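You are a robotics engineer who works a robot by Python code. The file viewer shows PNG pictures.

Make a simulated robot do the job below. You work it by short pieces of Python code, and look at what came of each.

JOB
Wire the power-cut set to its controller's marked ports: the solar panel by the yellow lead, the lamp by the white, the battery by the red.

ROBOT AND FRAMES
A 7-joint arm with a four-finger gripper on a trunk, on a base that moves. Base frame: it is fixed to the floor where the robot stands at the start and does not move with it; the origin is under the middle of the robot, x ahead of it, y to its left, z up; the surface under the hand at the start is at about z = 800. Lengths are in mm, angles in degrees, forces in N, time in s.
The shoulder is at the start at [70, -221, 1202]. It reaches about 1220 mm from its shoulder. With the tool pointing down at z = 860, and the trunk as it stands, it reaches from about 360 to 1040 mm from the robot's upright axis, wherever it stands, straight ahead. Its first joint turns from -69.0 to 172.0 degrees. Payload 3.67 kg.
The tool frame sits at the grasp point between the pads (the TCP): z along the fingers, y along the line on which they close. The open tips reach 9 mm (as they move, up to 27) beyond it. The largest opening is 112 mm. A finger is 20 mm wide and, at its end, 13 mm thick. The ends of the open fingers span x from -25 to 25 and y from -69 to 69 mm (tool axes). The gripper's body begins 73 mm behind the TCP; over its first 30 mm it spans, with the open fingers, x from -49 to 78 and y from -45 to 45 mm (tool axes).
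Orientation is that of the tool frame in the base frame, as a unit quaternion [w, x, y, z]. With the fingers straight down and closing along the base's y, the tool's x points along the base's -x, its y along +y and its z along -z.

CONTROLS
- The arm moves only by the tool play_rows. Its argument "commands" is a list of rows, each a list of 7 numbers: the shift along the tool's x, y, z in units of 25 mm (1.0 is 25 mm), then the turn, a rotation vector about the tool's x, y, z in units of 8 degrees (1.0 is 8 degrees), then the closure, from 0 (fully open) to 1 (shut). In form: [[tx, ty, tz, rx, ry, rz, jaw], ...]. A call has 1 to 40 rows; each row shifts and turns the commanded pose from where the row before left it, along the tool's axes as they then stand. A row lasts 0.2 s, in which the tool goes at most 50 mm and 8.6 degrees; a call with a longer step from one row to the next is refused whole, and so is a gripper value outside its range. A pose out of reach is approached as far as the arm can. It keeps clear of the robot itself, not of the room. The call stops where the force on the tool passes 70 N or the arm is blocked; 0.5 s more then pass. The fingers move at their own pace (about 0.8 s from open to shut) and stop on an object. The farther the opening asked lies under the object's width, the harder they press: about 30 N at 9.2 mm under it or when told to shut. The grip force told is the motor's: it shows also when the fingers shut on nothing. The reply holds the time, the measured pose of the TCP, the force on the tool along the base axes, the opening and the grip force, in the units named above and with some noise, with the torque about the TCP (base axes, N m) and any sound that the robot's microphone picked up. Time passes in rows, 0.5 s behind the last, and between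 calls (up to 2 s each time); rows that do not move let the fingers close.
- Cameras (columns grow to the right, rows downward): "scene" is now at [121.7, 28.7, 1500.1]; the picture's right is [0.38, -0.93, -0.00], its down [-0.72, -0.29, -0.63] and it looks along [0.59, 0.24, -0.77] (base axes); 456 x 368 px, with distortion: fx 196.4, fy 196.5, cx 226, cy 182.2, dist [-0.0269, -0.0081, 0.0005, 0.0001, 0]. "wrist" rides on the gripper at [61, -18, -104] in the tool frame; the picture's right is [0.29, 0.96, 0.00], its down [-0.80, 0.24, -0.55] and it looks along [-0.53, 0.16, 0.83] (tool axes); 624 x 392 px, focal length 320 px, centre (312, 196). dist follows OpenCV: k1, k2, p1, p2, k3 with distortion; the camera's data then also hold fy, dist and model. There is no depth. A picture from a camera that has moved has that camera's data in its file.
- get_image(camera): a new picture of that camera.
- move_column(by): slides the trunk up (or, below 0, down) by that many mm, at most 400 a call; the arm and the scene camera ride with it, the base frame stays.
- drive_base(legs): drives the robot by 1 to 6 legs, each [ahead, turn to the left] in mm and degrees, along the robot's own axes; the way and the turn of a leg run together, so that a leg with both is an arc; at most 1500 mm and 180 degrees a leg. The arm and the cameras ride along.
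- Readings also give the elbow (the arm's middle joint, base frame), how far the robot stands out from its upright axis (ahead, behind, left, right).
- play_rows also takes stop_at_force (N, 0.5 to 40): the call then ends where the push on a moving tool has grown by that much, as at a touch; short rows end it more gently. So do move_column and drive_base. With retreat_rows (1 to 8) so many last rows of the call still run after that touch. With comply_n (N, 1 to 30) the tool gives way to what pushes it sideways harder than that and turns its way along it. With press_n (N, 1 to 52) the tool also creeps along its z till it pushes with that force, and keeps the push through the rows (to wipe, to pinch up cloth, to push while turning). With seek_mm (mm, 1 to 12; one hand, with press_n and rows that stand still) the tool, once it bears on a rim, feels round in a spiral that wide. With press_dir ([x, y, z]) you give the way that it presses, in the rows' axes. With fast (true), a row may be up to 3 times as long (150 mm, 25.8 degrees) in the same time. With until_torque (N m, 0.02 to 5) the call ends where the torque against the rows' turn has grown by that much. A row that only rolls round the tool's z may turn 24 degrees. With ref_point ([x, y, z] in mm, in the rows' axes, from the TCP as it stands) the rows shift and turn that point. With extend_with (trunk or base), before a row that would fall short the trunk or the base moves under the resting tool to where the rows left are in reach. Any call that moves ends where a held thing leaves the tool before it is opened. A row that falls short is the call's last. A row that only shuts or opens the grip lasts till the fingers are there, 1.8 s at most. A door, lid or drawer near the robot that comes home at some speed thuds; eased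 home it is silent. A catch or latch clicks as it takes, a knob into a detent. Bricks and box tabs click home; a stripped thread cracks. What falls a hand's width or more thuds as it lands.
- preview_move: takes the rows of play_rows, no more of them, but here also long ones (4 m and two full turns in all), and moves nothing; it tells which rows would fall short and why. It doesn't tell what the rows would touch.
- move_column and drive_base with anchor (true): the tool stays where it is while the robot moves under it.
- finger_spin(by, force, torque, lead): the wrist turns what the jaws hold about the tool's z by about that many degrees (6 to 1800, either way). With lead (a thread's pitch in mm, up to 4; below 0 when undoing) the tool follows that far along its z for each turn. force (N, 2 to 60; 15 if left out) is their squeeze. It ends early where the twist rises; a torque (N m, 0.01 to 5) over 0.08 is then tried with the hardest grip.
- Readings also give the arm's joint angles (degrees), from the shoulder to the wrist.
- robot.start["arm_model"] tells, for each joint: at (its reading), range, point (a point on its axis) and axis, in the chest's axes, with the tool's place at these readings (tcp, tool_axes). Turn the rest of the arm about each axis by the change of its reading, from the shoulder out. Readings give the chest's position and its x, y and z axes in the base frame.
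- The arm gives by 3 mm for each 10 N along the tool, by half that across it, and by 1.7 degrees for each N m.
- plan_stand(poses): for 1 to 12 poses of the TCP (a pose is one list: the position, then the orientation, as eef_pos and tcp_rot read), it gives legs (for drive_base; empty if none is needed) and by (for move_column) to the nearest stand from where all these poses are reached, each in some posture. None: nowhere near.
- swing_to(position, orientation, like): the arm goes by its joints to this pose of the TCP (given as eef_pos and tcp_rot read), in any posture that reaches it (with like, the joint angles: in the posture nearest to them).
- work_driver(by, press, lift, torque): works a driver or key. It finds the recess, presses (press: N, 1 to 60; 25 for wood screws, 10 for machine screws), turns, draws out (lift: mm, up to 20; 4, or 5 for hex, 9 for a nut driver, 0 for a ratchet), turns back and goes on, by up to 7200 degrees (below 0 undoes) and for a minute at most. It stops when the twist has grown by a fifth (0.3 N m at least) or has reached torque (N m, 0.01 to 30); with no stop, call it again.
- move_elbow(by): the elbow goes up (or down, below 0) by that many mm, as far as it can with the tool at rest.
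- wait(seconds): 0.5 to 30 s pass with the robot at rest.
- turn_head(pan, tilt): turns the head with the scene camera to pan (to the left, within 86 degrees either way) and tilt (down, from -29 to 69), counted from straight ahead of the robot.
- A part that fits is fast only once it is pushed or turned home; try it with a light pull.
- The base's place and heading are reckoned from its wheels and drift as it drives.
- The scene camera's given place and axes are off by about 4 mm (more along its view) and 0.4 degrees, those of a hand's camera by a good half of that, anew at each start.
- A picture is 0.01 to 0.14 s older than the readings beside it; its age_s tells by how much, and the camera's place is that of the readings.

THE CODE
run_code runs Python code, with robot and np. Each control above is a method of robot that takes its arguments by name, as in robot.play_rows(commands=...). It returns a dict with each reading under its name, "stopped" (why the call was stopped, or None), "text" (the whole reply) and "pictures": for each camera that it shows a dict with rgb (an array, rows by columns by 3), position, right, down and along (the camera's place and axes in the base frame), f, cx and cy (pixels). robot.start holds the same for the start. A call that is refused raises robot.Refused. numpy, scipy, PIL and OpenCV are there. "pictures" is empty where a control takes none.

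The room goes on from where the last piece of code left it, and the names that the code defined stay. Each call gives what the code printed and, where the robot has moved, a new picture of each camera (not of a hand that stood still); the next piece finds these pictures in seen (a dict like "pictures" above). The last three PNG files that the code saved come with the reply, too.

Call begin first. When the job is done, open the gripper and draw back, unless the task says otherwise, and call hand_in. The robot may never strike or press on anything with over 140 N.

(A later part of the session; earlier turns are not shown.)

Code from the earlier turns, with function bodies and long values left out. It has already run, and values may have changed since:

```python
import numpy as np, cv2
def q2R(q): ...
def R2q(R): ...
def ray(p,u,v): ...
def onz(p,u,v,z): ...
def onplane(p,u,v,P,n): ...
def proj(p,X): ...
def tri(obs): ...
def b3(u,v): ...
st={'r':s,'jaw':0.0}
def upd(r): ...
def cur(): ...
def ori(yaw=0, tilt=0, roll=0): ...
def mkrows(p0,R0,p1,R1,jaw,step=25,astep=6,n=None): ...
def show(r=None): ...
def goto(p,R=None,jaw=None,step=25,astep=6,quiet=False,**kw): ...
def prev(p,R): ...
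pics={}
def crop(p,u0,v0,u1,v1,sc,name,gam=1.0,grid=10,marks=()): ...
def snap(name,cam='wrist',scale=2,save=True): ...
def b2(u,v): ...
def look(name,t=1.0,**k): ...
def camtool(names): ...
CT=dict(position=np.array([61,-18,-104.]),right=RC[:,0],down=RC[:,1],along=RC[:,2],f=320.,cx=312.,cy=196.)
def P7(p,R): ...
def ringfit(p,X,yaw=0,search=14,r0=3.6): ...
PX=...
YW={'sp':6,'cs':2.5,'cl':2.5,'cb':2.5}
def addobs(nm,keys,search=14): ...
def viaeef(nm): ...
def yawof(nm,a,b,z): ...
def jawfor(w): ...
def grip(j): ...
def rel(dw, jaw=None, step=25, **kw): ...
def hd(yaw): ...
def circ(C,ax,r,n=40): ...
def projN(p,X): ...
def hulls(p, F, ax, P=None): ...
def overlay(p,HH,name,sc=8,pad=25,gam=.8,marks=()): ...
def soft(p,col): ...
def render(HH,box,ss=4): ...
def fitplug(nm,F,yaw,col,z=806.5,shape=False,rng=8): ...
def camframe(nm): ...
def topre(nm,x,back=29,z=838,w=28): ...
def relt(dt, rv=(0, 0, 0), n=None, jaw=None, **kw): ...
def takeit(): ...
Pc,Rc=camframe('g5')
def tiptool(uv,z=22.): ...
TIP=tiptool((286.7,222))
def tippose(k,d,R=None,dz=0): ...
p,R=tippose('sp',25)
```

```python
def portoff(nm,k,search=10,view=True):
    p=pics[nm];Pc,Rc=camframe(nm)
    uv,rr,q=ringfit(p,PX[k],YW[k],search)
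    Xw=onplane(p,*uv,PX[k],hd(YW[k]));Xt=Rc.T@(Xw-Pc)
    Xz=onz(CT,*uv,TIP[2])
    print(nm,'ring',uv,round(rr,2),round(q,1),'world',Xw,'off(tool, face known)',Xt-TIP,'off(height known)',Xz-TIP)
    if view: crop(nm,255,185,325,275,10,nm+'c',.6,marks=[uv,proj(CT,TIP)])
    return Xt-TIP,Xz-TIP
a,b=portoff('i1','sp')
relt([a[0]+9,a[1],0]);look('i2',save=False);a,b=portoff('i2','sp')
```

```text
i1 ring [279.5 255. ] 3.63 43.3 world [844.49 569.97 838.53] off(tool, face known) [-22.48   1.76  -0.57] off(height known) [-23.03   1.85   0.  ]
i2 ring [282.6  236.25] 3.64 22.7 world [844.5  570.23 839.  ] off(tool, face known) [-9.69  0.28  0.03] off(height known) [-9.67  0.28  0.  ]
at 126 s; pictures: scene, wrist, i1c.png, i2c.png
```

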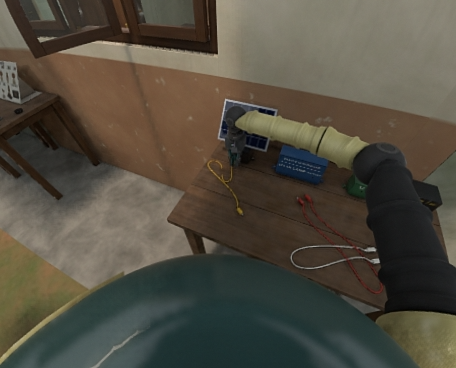

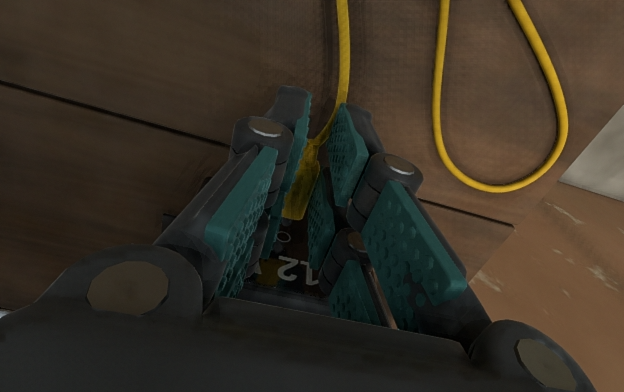

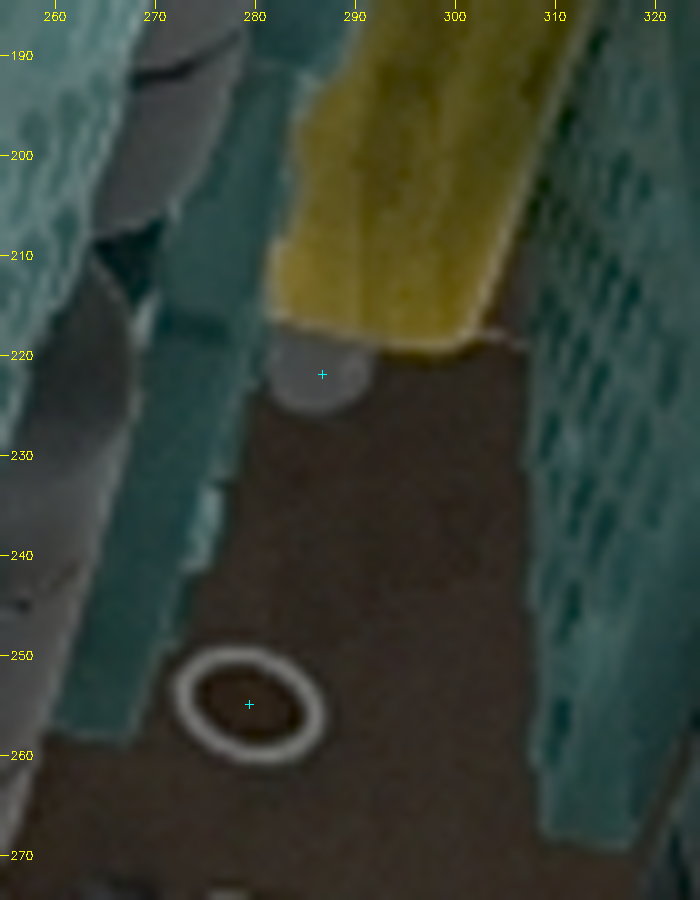

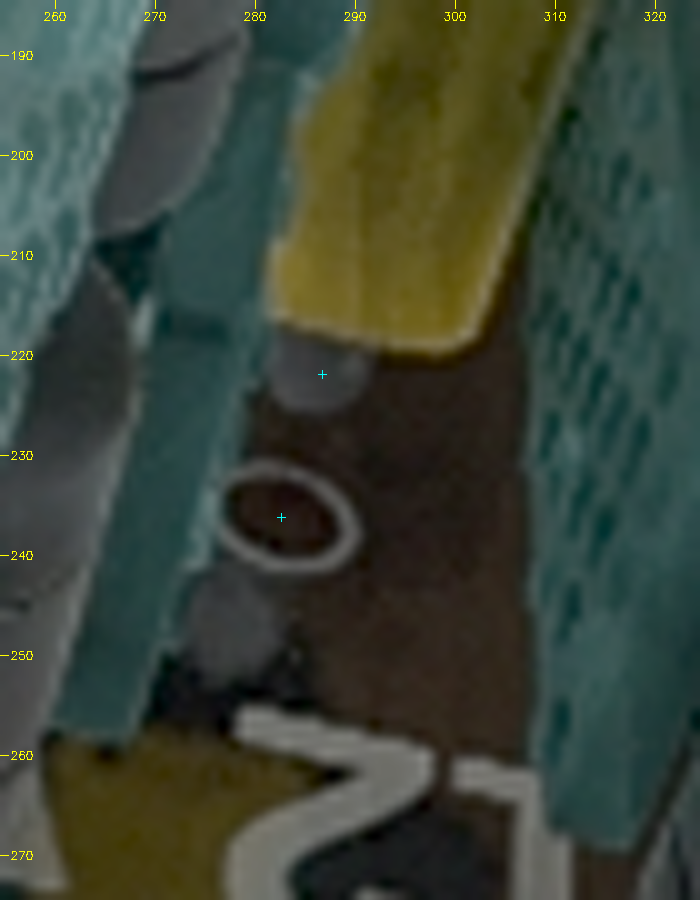

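```python
relt([0,0.25,-0.5])
p0=cur()[0]
r=relt([-16,0,0],n=20,stop_at_force=4);show();print(r['text'])
look('i3',0.5,save=False);show();a,b=portoff('i3','sp',4)
```

```text
t 129.3 pos [801.4, 573.7, 864.2] z [0.002, -0.004, -1.0] y [0.024, 1.0, -0.004] F [-0.3, -0.3, -2.0] T [0.01, 0.07, 0.02] w 13.2 gf 30.0 stop stopped in row 10: the force on the tool changed by as much as was asked; the commanded pose now lies on the row's line, as far along as the tool got
time: 129.3
eef_pos: [801.4, 573.7, 864.2]
tcp_rot: [0.001, 0.012, 1.0, -0.002]
contact_force: [-0.3, -0.3, -2.0]
torque: [0.01, 0.07, 0.02]
grip_width: 13.2
gripper_force: 30.0
joint angles: [83.1, 1.9, 85.6, 75.0, 84.2, 84.1, -105.6]
elbow: [625.4, 129.4, 1133.9]
joints allow a turn about the tool's z of: [280.0, -60.0]
trunk travel left (down, up): [-651.0, 189.0]
robot x, y, heading: [39.8, 338.5, -0.5]
stands out: [809.0, 280.0, 300.0, 300.0]
chest position: [43.2, 337.0, 1205.4]
chest axes: [[0.9999, -0.0111, -0.0003], [0.0111, 0.9999, 0.0001], [0.0003, -0.0001, 1.0]]
head pan, tilt: [22.1, 50.7]
stopped in row 10: the force on the tool changed by as much as was asked; the commanded pose now lies on the row's line, as far along as the tool got
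t 129.8 pos [801.3, 573.9, 863.9] z [0.006, -0.008, -1.0] y [0.028, 1.0, -0.008] F [-0.2, -2.4, 2.1] T [-0.04, -0.08, -0.03] w 13.2 gf 29.6 stop None
i3 ring [285.7  225.13] 3.28 2.6 world [844.52 571.39 836.55] off(tool, face known) [-3.95  0.32  2.33] off(height known) [-2.08  0.01 -0.  ]
at 130 s; pictures: scene, wrist, i3c.png
```

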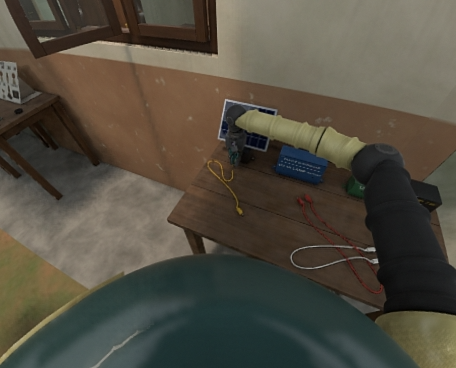

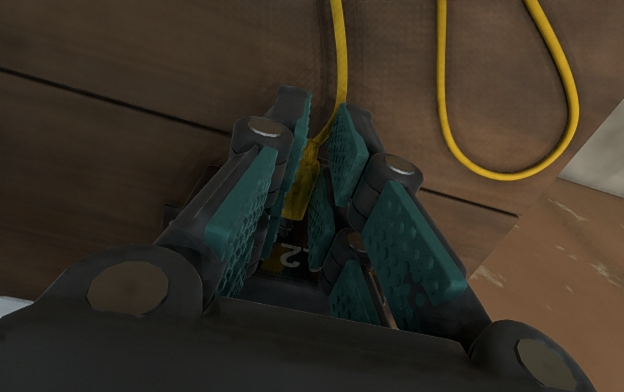

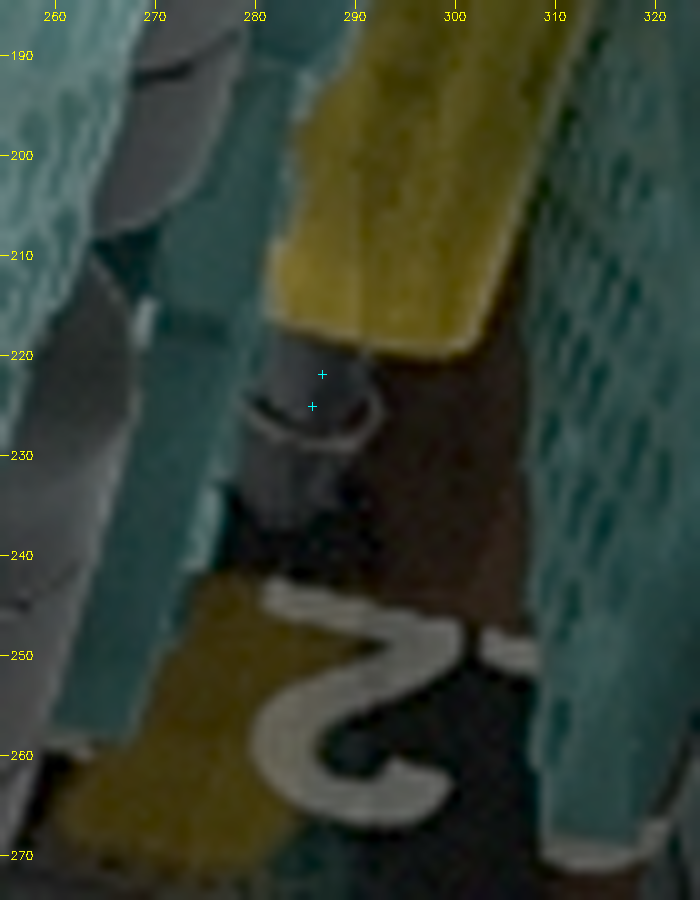

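```python
r=upd(robot.wait(seconds=1));print(r['eef_pos'],r['mean force'],r['torque'])
r=upd(robot.play_rows(commands=[[0,0,0,0,0,0,1.0]]*10,press_n=12,seek_mm=3,press_dir=[-1,0,0]));print(r['text'])
snap('i4',save=False);crop('i4',255,135,335,275,7,'i4c',.6)
```

```text
[801.2, 573.9, 863.8] [0.17, -2.27, 2.43] [-0.04, -0.08, -0.12]
time: 138.9
eef_pos: [811.0, 570.4, 862.9]
tcp_rot: [-0.032, 0.0, 0.999, 0.021]
contact_force: [-1.4, -1.7, -1.9]
mean force: [-7.46, -0.3, 2.87]
torque: [0.0, 0.03, -0.09]
grip_width: 13.2
gripper_force: 30.0
joint angles: [82.2, 2.2, 87.1, 72.0, 88.0, 83.8, -110.6]
elbow: [626.2, 128.6, 1128.6]
joints allow a turn about the tool's z of: [280.0, -60.0]
the tool went since the first touch: [7.6, -2.4, 1.0]
trunk travel left (down, up): [-651.0, 189.0]
robot x, y, heading: [39.9, 338.5, -0.5]
stands out: [838.0, 280.0, 300.0, 300.0]
chest position: [43.2, 336.9, 1205.4]
chest axes: [[0.9999, -0.0112, -0.0001], [0.0112, 0.9999, 0.0001], [0.0001, -0.0001, 1.0]]
head pan, tilt: [22.1, 50.7]
heard: snap
stopped in row 10: it sank and bears again, or is held from two sides; the commanded pose is now the measured one
at 139 s; pictures: scene, wrist, i4c.png
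```

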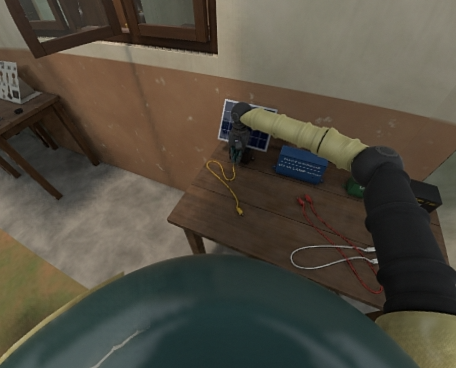

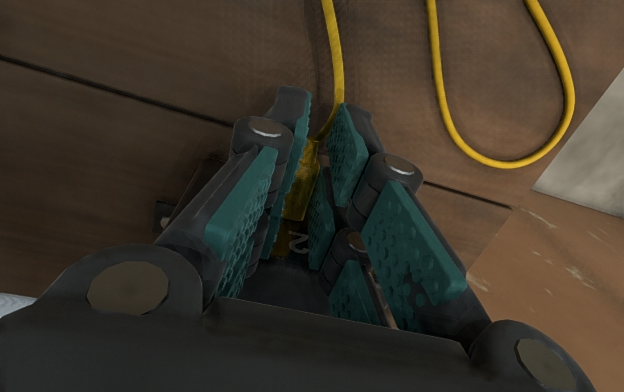

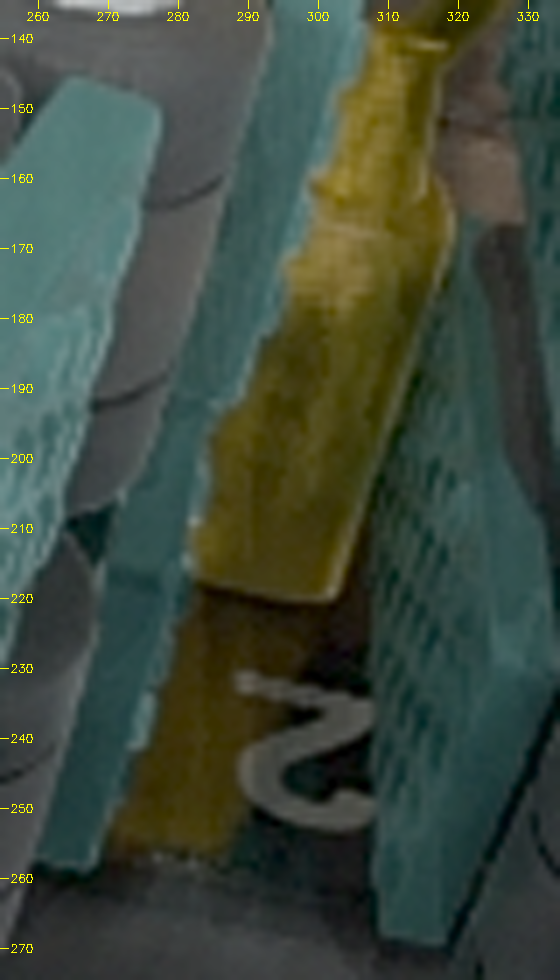

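```python
def mf(t=0.6):
    r=upd(robot.wait(seconds=t));print('  pos',r['eef_pos'],'meanF',r['mean force'],'T',r['torque']);return np.array(r['mean force'])
f0=mf()
for i in range(4):
    relt([0.4,0,0]);f=mf()
    if f[0]>2.0:break
```

```text
pos [811.0, 570.4, 862.9] meanF [-0.7, -0.72, -2.2] T [-0.04, 0.11, -0.02]
  pos [811.0, 570.4, 863.0] meanF [-1.3, -0.41, -2.31] T [-0.03, 0.16, -0.03]
  pos [811.1, 570.4, 863.0] meanF [-0.94, -0.1, -4.68] T [0.0, 0.16, -0.02]
  pos [811.0, 570.4, 863.0] meanF [2.77, -0.68, -4.72] T [-0.05, 0.12, -0.02]
at 142 s; pictures: scene, wrist
```

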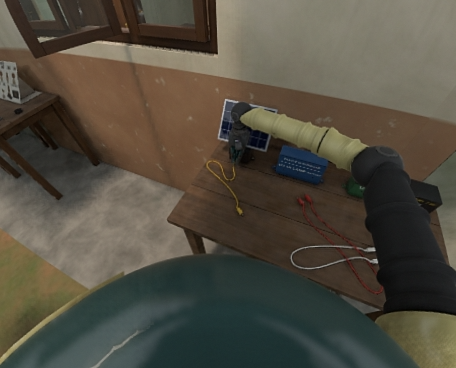

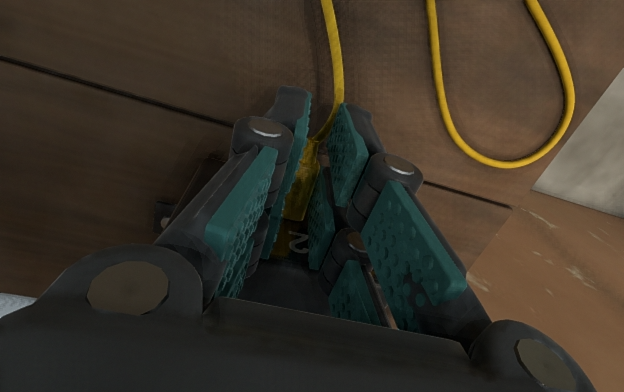

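```python
relt([-1.6,0,0]);mf()
grip(jawfor(20));grip(jawfor(34));show()
rel([-6,0,0]);rel([-10,0,40],step=10,stop_at_force=6);show()
goto([790,575,900],ori(-1,10),jaw=jawfor(80),quiet=True);look('v1');crop('v1',230,120,370,290,6,'v1c',.6)
```

```text
pos [811.1, 570.6, 863.0] meanF [0.34, -2.88, -4.62] T [-0.07, 0.18, -0.09]
t 145.1 pos [810.9, 570.0, 865.3] z [-0.066, 0.042, -0.997] y [0.009, 0.999, 0.042] F [-0.2, -0.6, 0.5] T [0.03, 0.0, -0.01] w 33.7 gf 0.0 stop None
t 147.8 pos [795.7, 569.7, 903.7] z [-0.066, 0.042, -0.997] y [0.007, 0.999, 0.042] F [0.3, 0.6, 0.0] T [0.0, 0.0, 0.0] w 33.7 gf 0.0 stop None
at 150 s; pictures: scene, wrist, v1.png, v1c.png
```

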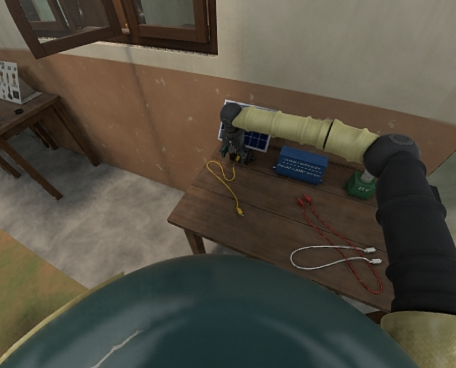

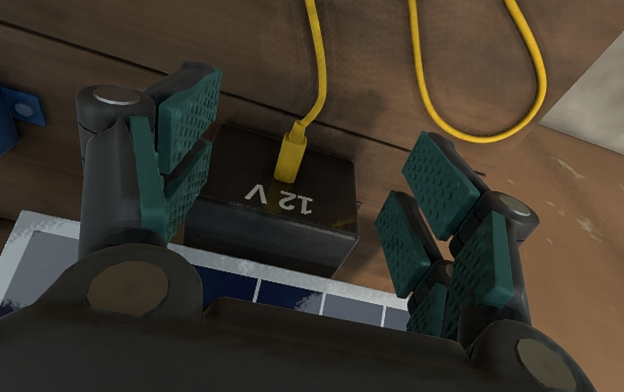

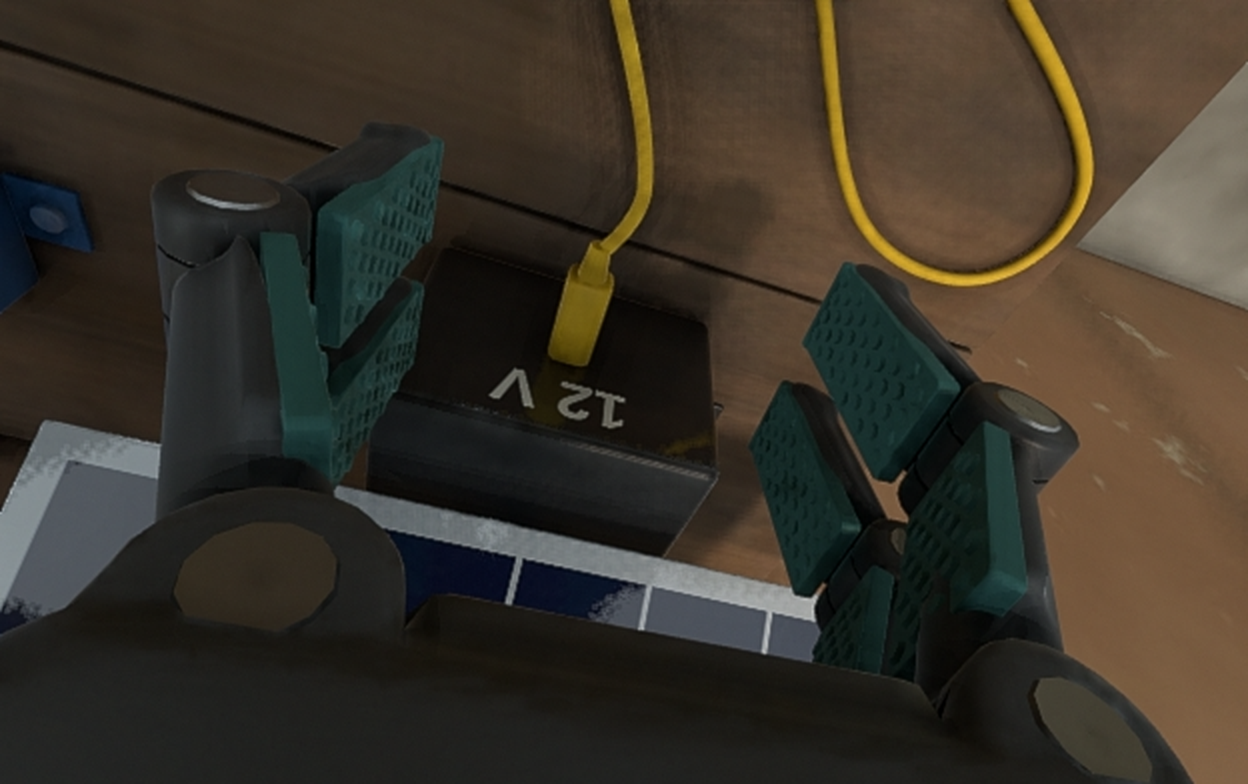

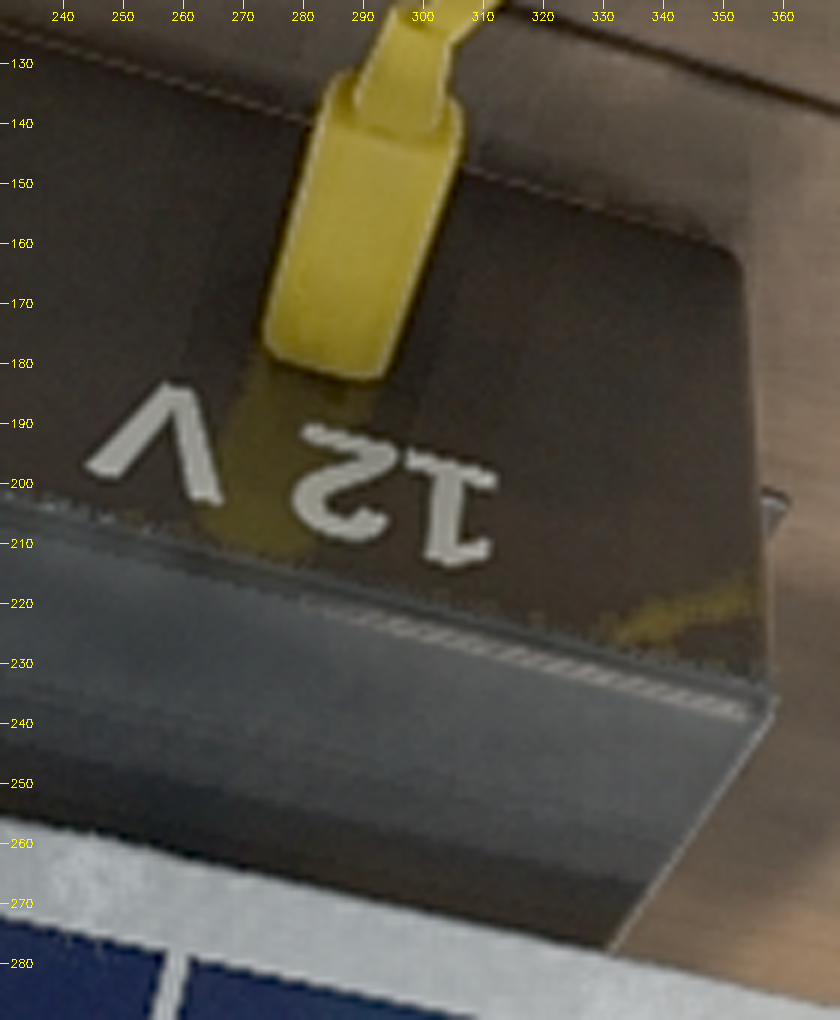

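```python
goto([680,520,920],ori(-50),quiet=True,jaw=jawfor(60))
Fg=np.array([560.5,461,0])
goto([*(Fg-hd(-131)*28)[:2],860],ori(-131));look('h1',save=False)
x=fitplug('h1',Fg,-131,'y');print(x)
```

```text
t 155.3 pos [579.5, 483.7, 859.1] z [0.001, 0.003, -1.0] y [0.751, -0.66, -0.001] F [1.1, 0.2, -0.5] T [0.01, -0.02, 0.0] w 60.8 gf 0.1 stop None
[ 559.04  459.44 -127.89]
at 156 s; pictures: scene, wrist, h1_fit.png
```

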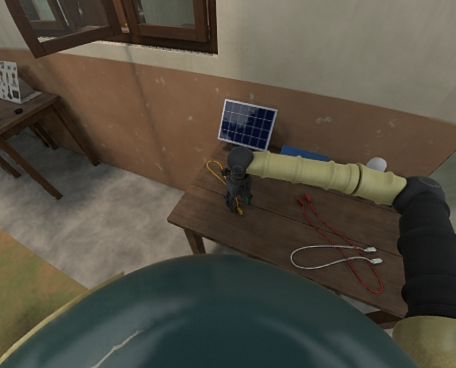

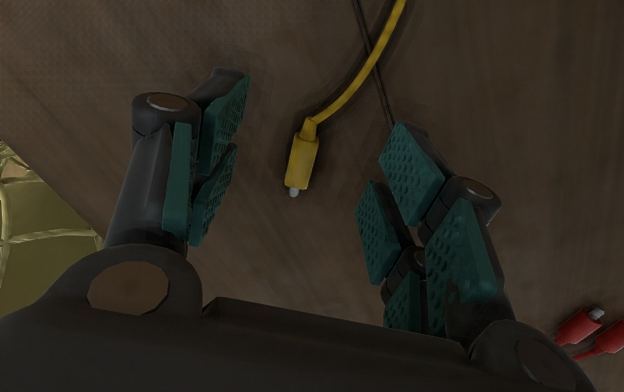

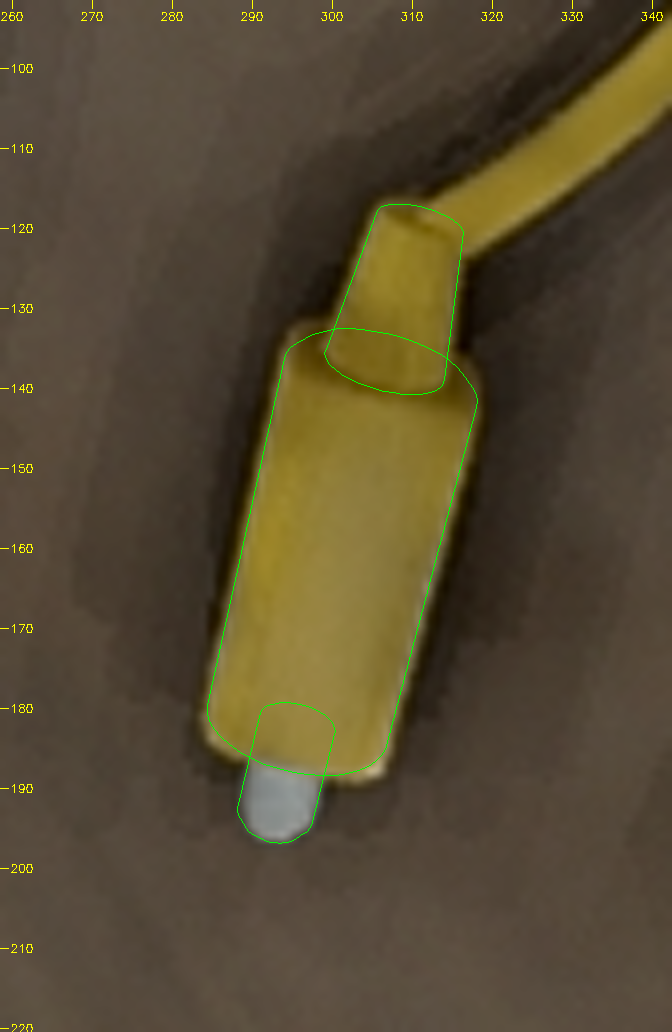

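```python
topre('h1',x,w=48);look('h2',save=False)
x=fitplug('h2',x[:2],x[2],'y',rng=2);Pc,Rc=camframe('h2');Ft=Rc.T@(np.array([x[0],x[1],806.5])-Pc);print(x,Pc,Ft)
relt([Ft[0]+29,Ft[1],0])
r=relt([0,0,14],n=16,stop_at_force=2.5);show()
relt([0,0,-1.0]);grip(jawfor(30));grip(jawfor(20));grip(jawfor(15));grip(1.0);upd(robot.wait(seconds=0.5));show()
snap('h3',save=False);print(camframe('h3')[0])
relt([0,0,-40],n=4);look('h4',save=False);show()
crop('h4',260,120,350,240,8,'h4c',.8)
```

```text
t 158.0 pos [576.6, 481.8, 838.4] z [0.001, -0.002, -1.0] y [0.786, -0.618, 0.002] F [0.2, 0.3, -0.2] T [0.0, 0.06, 0.0] w 48.3 gf 0.2 stop None
[ 558.25  460.4  -128.08] [575.26 482.37 837.8 ] [-27.83   0.2   31.26]
t 162.9 pos [577.9, 482.0, 828.7] z [0.003, -0.001, -1.0] y [0.786, -0.618, 0.003] F [-1.1, -0.3, 0.2] T [0.02, 0.01, 0.01] w 48.3 gf 0.1 stop stopped in row 15: the force on the tool changed by as much as was asked; the commanded pose now lies on the row's line, as far along as the tool got
t 167.1 pos [577.6, 482.2, 829.3] z [-0.002, 0.004, -1.0] y [0.789, -0.615, -0.004] F [0.7, -0.4, -0.1] T [0.0, -0.04, 0.04] w 13.2 gf 28.9 stop None
[577.08 482.55 829.56]
t 169.6 pos [578.5, 482.0, 870.8] z [-0.002, 0.004, -1.0] y [0.79, -0.613, -0.004] F [0.3, 0.0, -0.5] T [-0.02, 0.03, 0.02] w 13.2 gf 29.2 stop None
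at 170 s; pictures: scene, wrist, h2_fit.png, h4c.png
```

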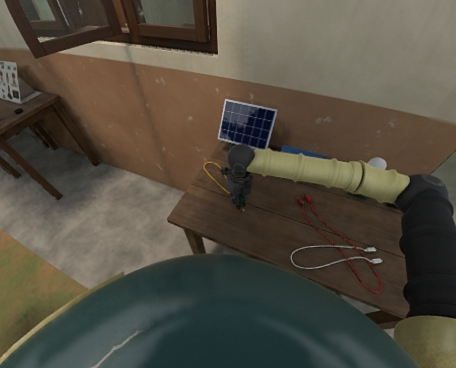

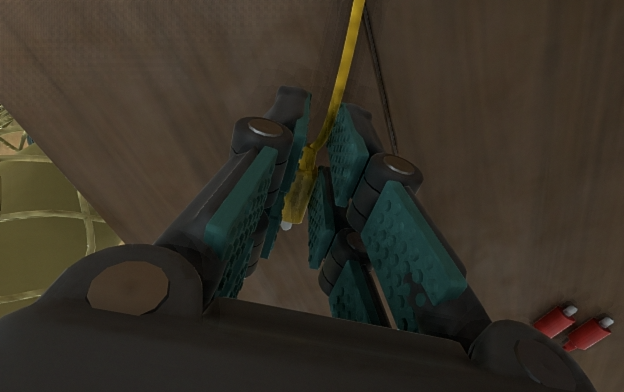

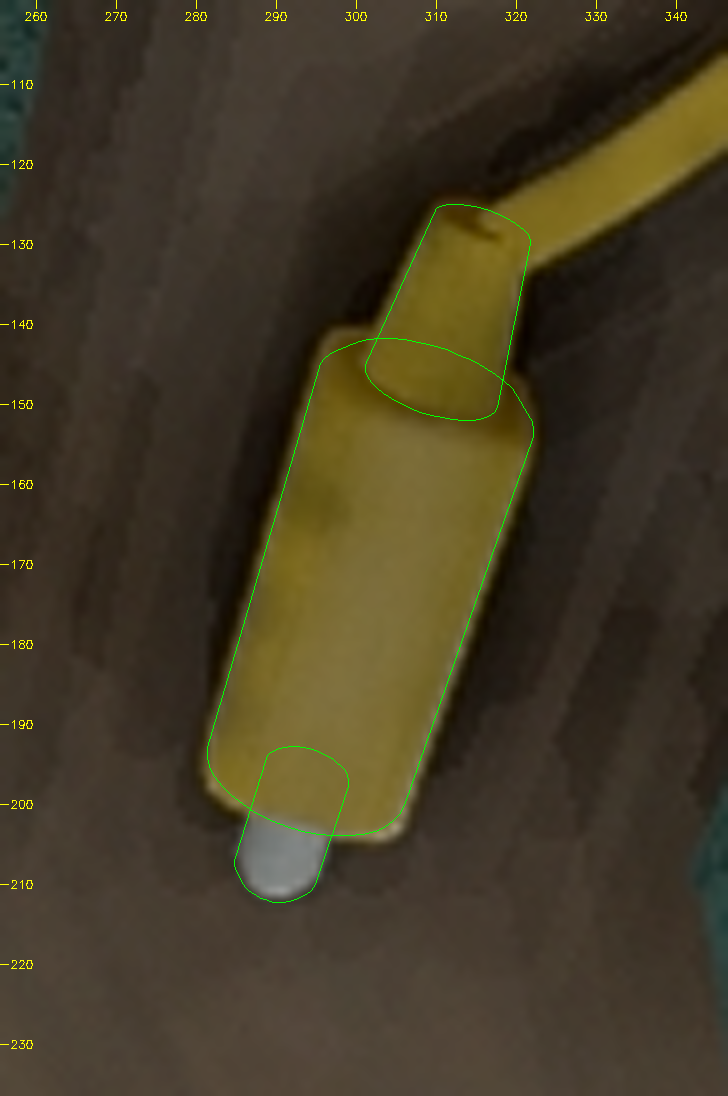

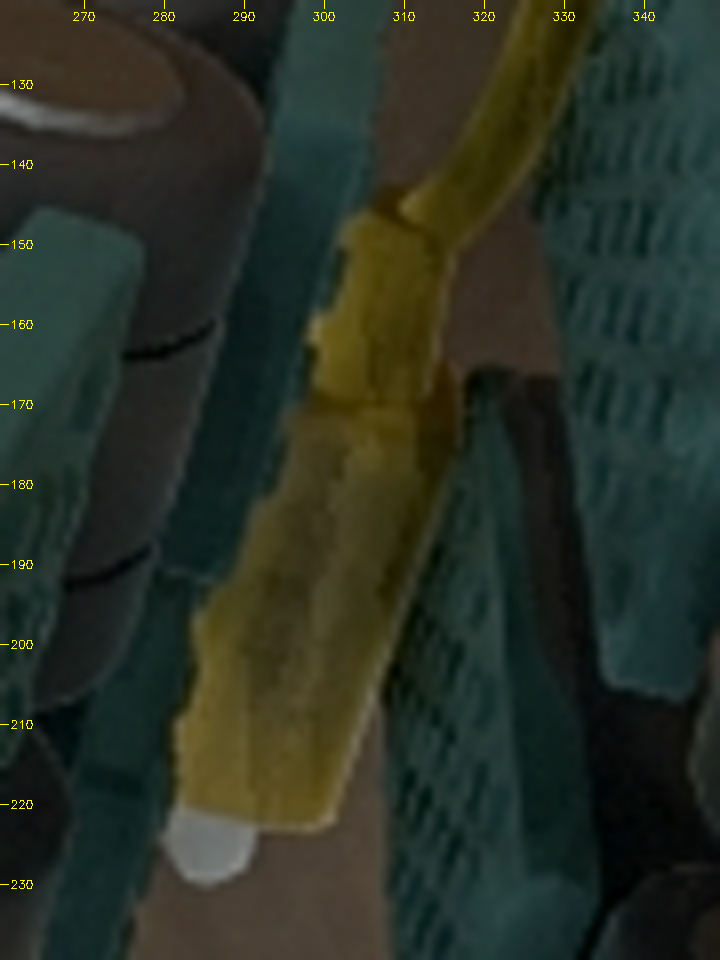

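```python
TIP=tiptool((285.8,226.2),22.5);print(TIP)
goto([640,400,890],ori(-70),step=15,astep=5,quiet=True,stop_at_force=5)
p,R=tippose('cs',70,dz=20);goto(p,R,step=15,astep=5,quiet=True,stop_at_force=5)
p,R=tippose('cs',25);goto(p,R,step=10,stop_at_force=5);look('j1');show()
a,b=portoff('j1','cs')
```

```text
[-40.98  -0.11  22.5 ]
t 181.3 pos [768.0, 350.1, 862.4] z [0.002, 0.004, -1.0] y [0.04, 0.999, 0.004] F [1.0, 0.2, -0.1] T [0.01, -0.03, -0.02] w 13.2 gf 28.7 stop None
t 182.3 pos [768.0, 349.8, 862.7] z [0.002, 0.004, -1.0] y [0.04, 0.999, 0.004] F [0.0, -0.4, -0.6] T [0.0, -0.02, -0.03] w 13.2 gf 28.4 stop None
j1 ring [273.71 260.22] 3.62 26.5 world [834.75 344.96 839.26] off(tool, face known) [-24.5   -0.57  -0.59] off(height known) [-25.09  -0.5    0.  ]
at 182 s; pictures: scene, wrist, j1.png, j1c.png
```

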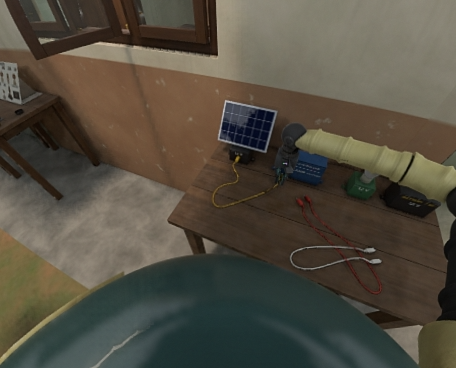

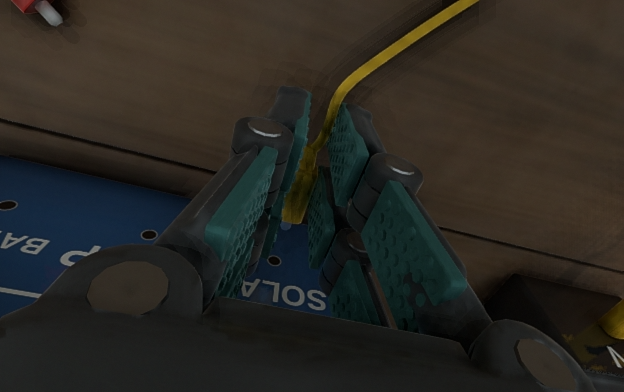

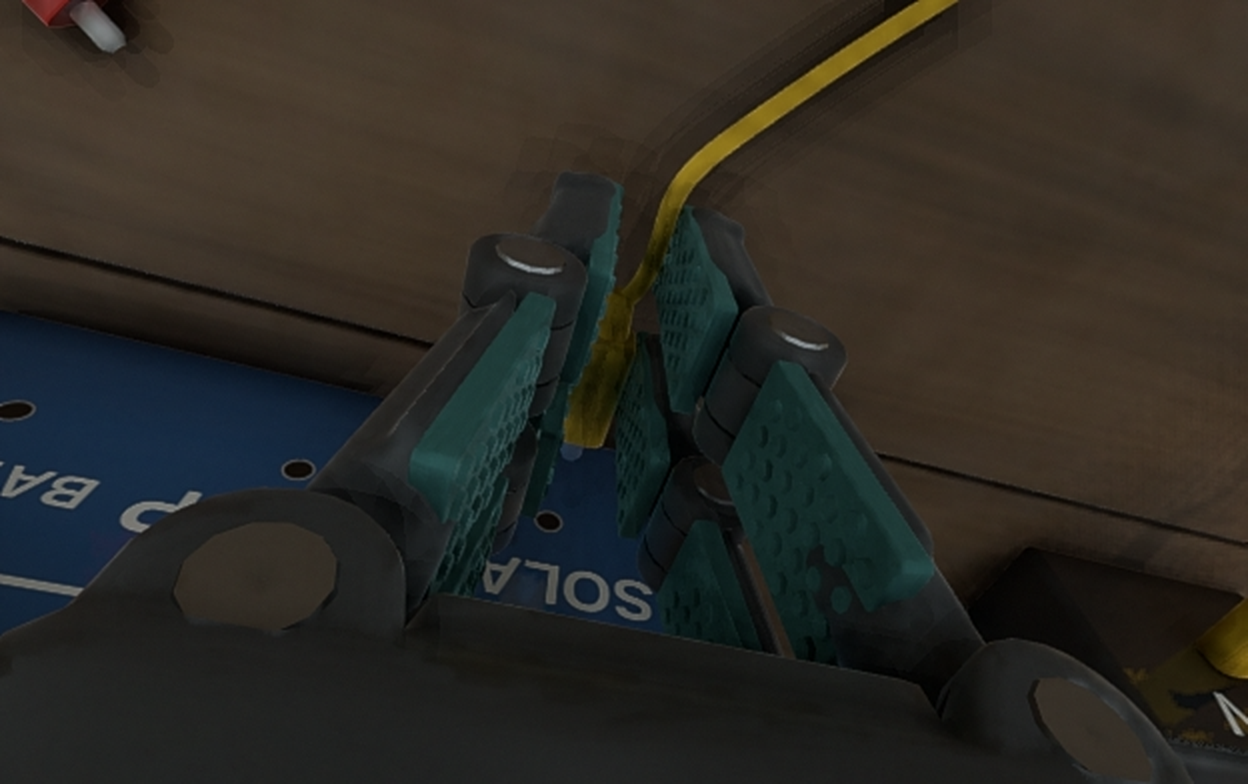

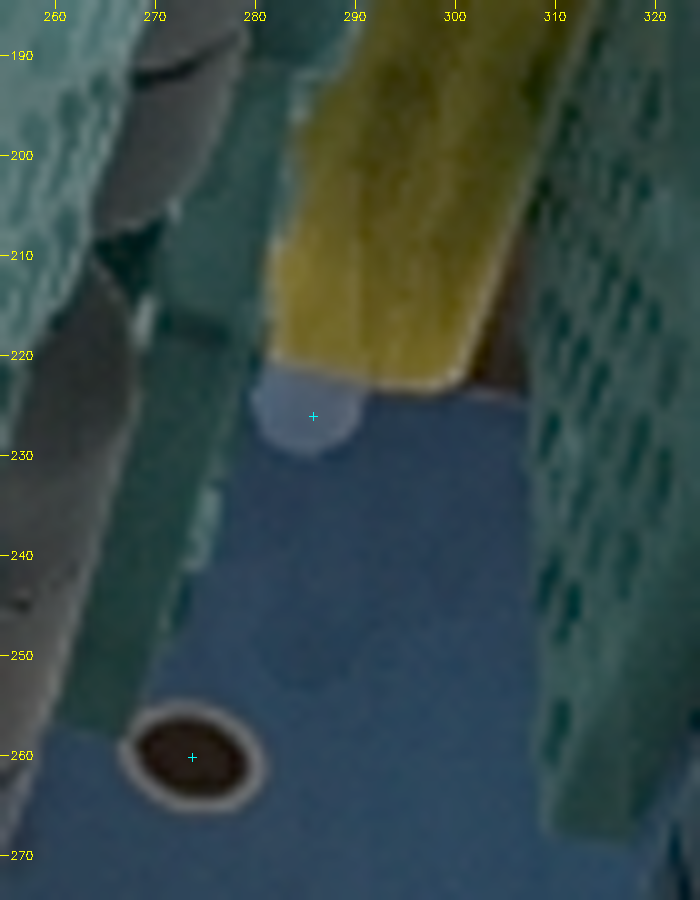

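```python
relt([a[0]+10,a[1],a[2]],stop_at_force=4,n=4);look('j2',save=False);a,b=portoff('j2','cs',6)
relt([0,a[1],a[2]*0.5])
r=relt([-16,0,0],n=20,stop_at_force=4);show()
mf();snap('j3',save=False);crop('j3',255,185,325,275,10,'j3c',.6,marks=[proj(CT,TIP)])
```

```text
j2 ring [281.55 241.1 ] 3.68 20.4 world [834.78 345.57 839.68] off(tool, face known) [-9.68  0.21 -0.76] off(height known) [-10.35   0.32   0.  ]
t 188.7 pos [792.6, 348.3, 862.9] z [0.0, 0.006, -1.0] y [0.038, 0.999, 0.006] F [-1.0, 1.2, -1.9] T [0.05, 0.09, 0.07] w 13.2 gf 29.0 stop stopped in row 17: the force on the tool changed by as much as was asked; the commanded pose now lies on the row's line, as far along as the tool got
  pos [792.6, 348.3, 862.8] meanF [-0.84, 1.17, -0.56] T [0.06, -0.01, 0.07]
at 189 s; pictures: scene, wrist, j2c.png, j3c.png
```

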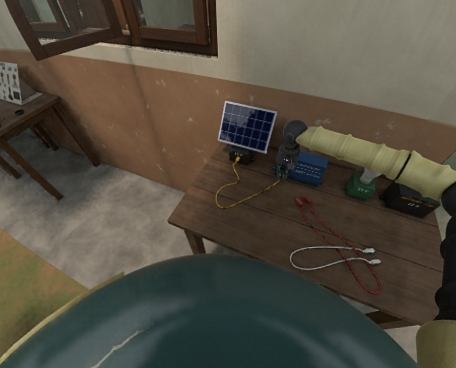

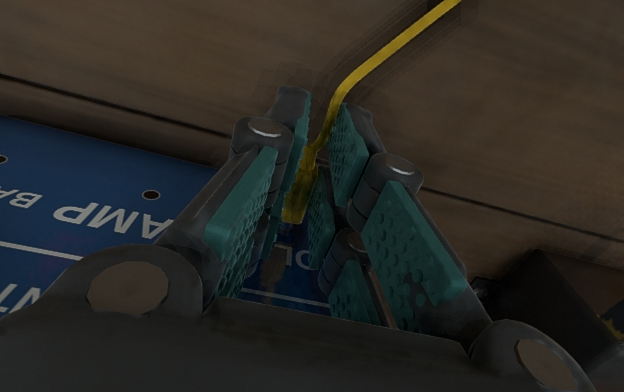

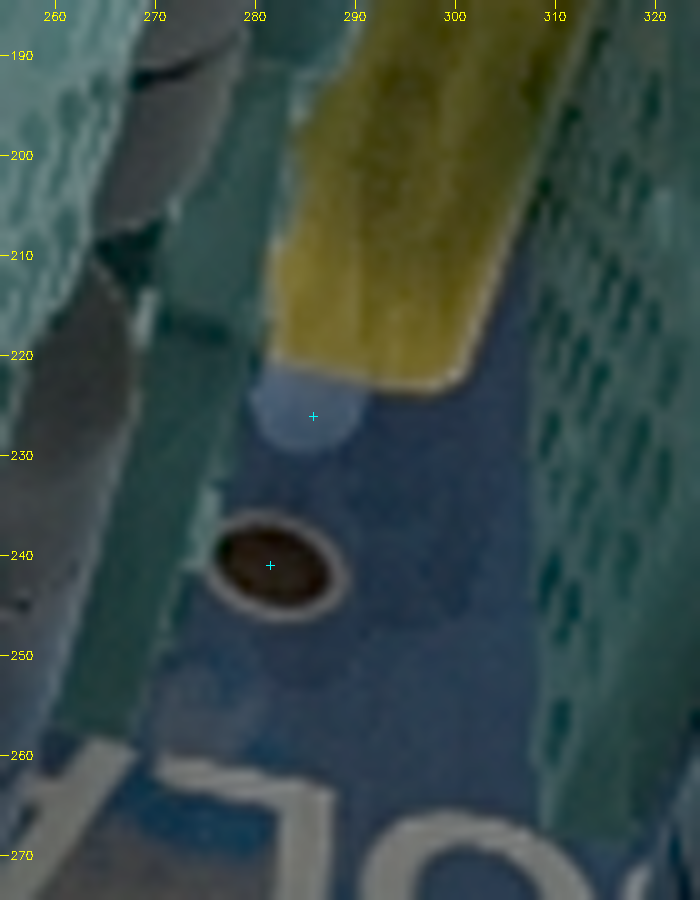

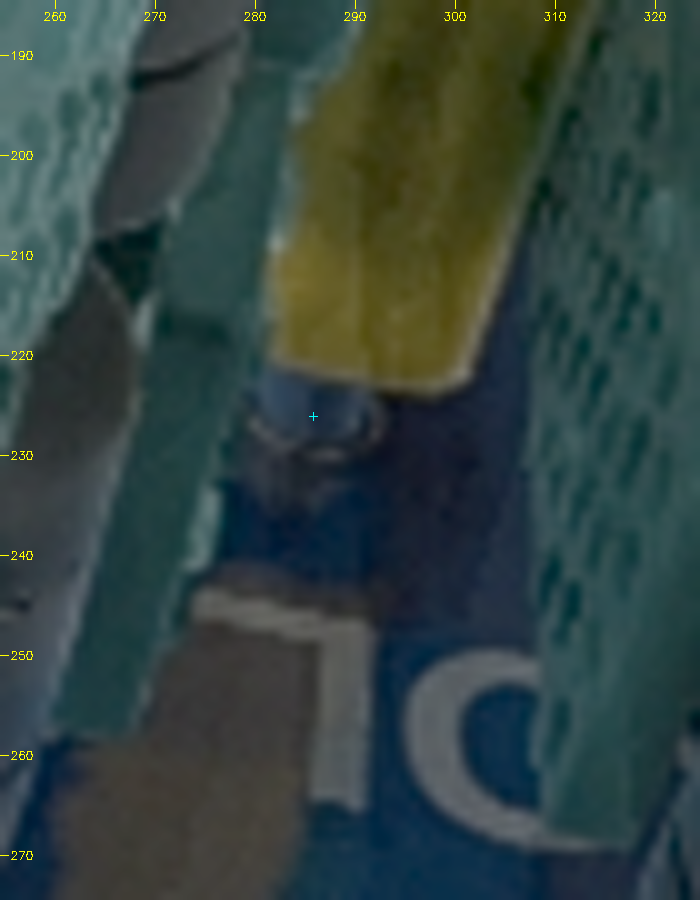

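```python
def heard(r): print([l for l in r['text'].split('\n') if 'heard' in l or 'went' in l])
r=relt([-13,0,0],n=20,stop_at_force=15);show();heard(r)
mf();snap('j4',save=False);crop('j4',255,185,325,275,10,'j4c',.6,marks=[proj(CT,TIP)])
```

```text
t 193.4 pos [801.0, 347.6, 862.8] z [-0.006, 0.01, -1.0] y [0.034, 0.999, 0.01] F [-2.0, 3.4, 0.8] T [0.08, 0.05, 0.1] w 13.2 gf 29.0 stop stopped in row 18: the force on the tool changed by as much as was asked; the commanded pose now lies on the row's line, as far along as the tool got
['heard: snap']
  pos [800.7, 347.5, 862.4] meanF [-2.24, 3.66, 1.28] T [0.06, 0.03, 0.09]
at 194 s; pictures: scene, wrist, j4c.png
```

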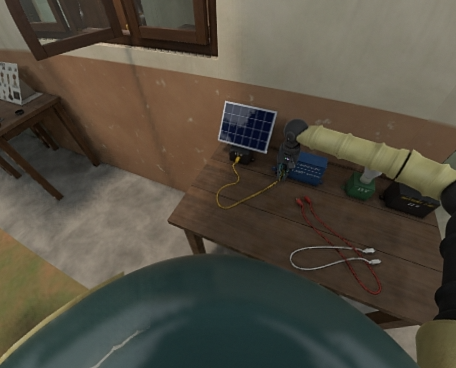

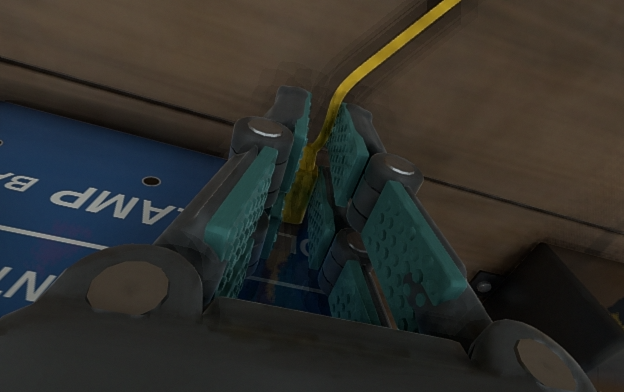

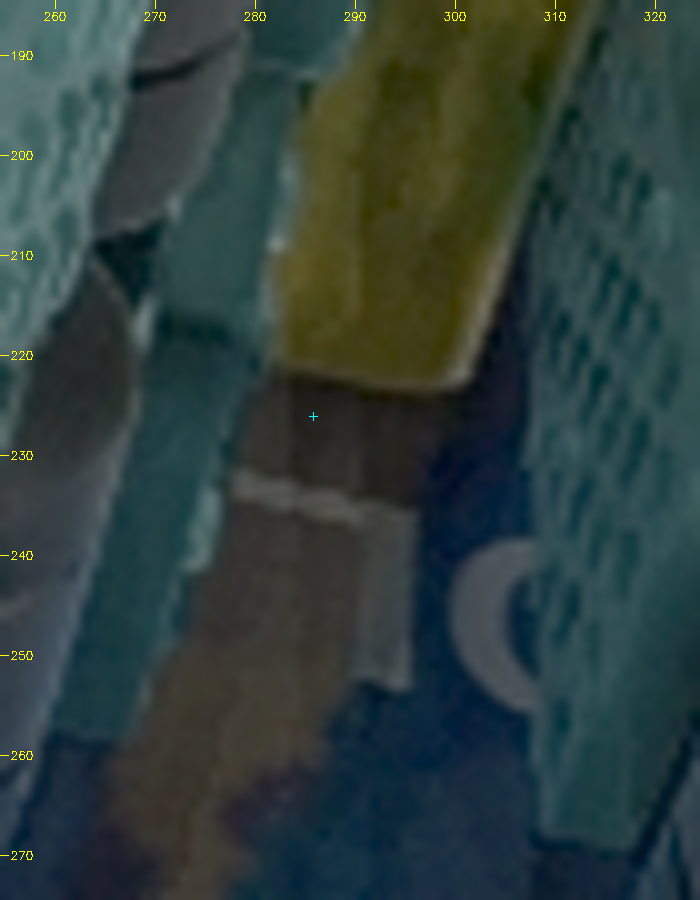

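```python
def pulltest():
    n=0;x0=cur()[0][0]
    for i in range(8):
        r=relt([0.4,0,0]);heard(r) if 'heard' in r['text'] else None;n+=1;f=mf()
        if f[0]>2.0:break
    r=relt([-0.4*n-0.3,0,0]);mf()
def release():
    grip(jawfor(20));grip(jawfor(34));show()
    rel([-6,0,0]);rel([-14,0,45],step=10,stop_at_force=6);show()
pulltest();release()
goto([770,345,900],ori(-2,10),jaw=jawfor(80),quiet=True);look('v2',save=False);crop('v2',200,90,400,290,4,'v2c',.6)
goto([660,150,960],ori(-30,0),jaw=0,quiet=True)
goto([580,30,940],ori(-75,0),jaw=0);look('w1');print(st['r']['joint angles'],st['r']['elbow'])
```

```text
pos [800.7, 347.5, 862.4] meanF [-1.93, 4.04, 1.68] T [0.07, 0.01, 0.08]
  pos [800.7, 347.5, 862.4] meanF [-2.58, 3.49, 1.82] T [0.05, 0.02, 0.11]
  pos [800.7, 347.5, 862.4] meanF [-2.37, 4.08, 2.23] T [0.09, 0.0, 0.07]
  pos [800.6, 347.5, 862.3] meanF [1.41, 3.21, 0.32] T [0.05, 0.0, 0.06]
  pos [800.6, 347.5, 862.3] meanF [1.49, 3.16, 0.63] T [0.09, -0.01, 0.11]
  pos [799.8, 347.5, 862.2] meanF [4.27, 3.93, 0.47] T [0.08, -0.1, 0.12]
  pos [799.9, 347.7, 862.4] meanF [-3.08, 1.35, 1.3] T [-0.02, -0.01, 0.06]
t 201.8 pos [802.4, 347.4, 860.6] z [0.002, 0.008, -1.0] y [0.034, 0.999, 0.008] F [-0.3, 0.5, 0.0] T [0.01, 0.0, 0.02] w 34.2 gf 0.0 stop None
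t 204.9 pos [781.8, 346.9, 906.0] z [0.002, 0.008, -1.0] y [0.034, 0.999, 0.008] F [-0.2, 0.1, 0.9] T [0.0, 0.01, 0.01] w 34.2 gf 0.1 stop None
t 211.4 pos [581.4, 29.1, 939.8] z [0.0, -0.003, -1.0] y [0.965, 0.261, -0.0] F [0.6, -0.1, 0.3] T [0.01, 0.01, 0.03] w 111.9 gf 0.1 stop None
[94.5, 70.7, 80.5, 131.5, 87.7, 85.4, -45.1] [312.1, -365.7, 1199.7]
at 212 s; pictures: scene, wrist, v2c.png, w1.png
```

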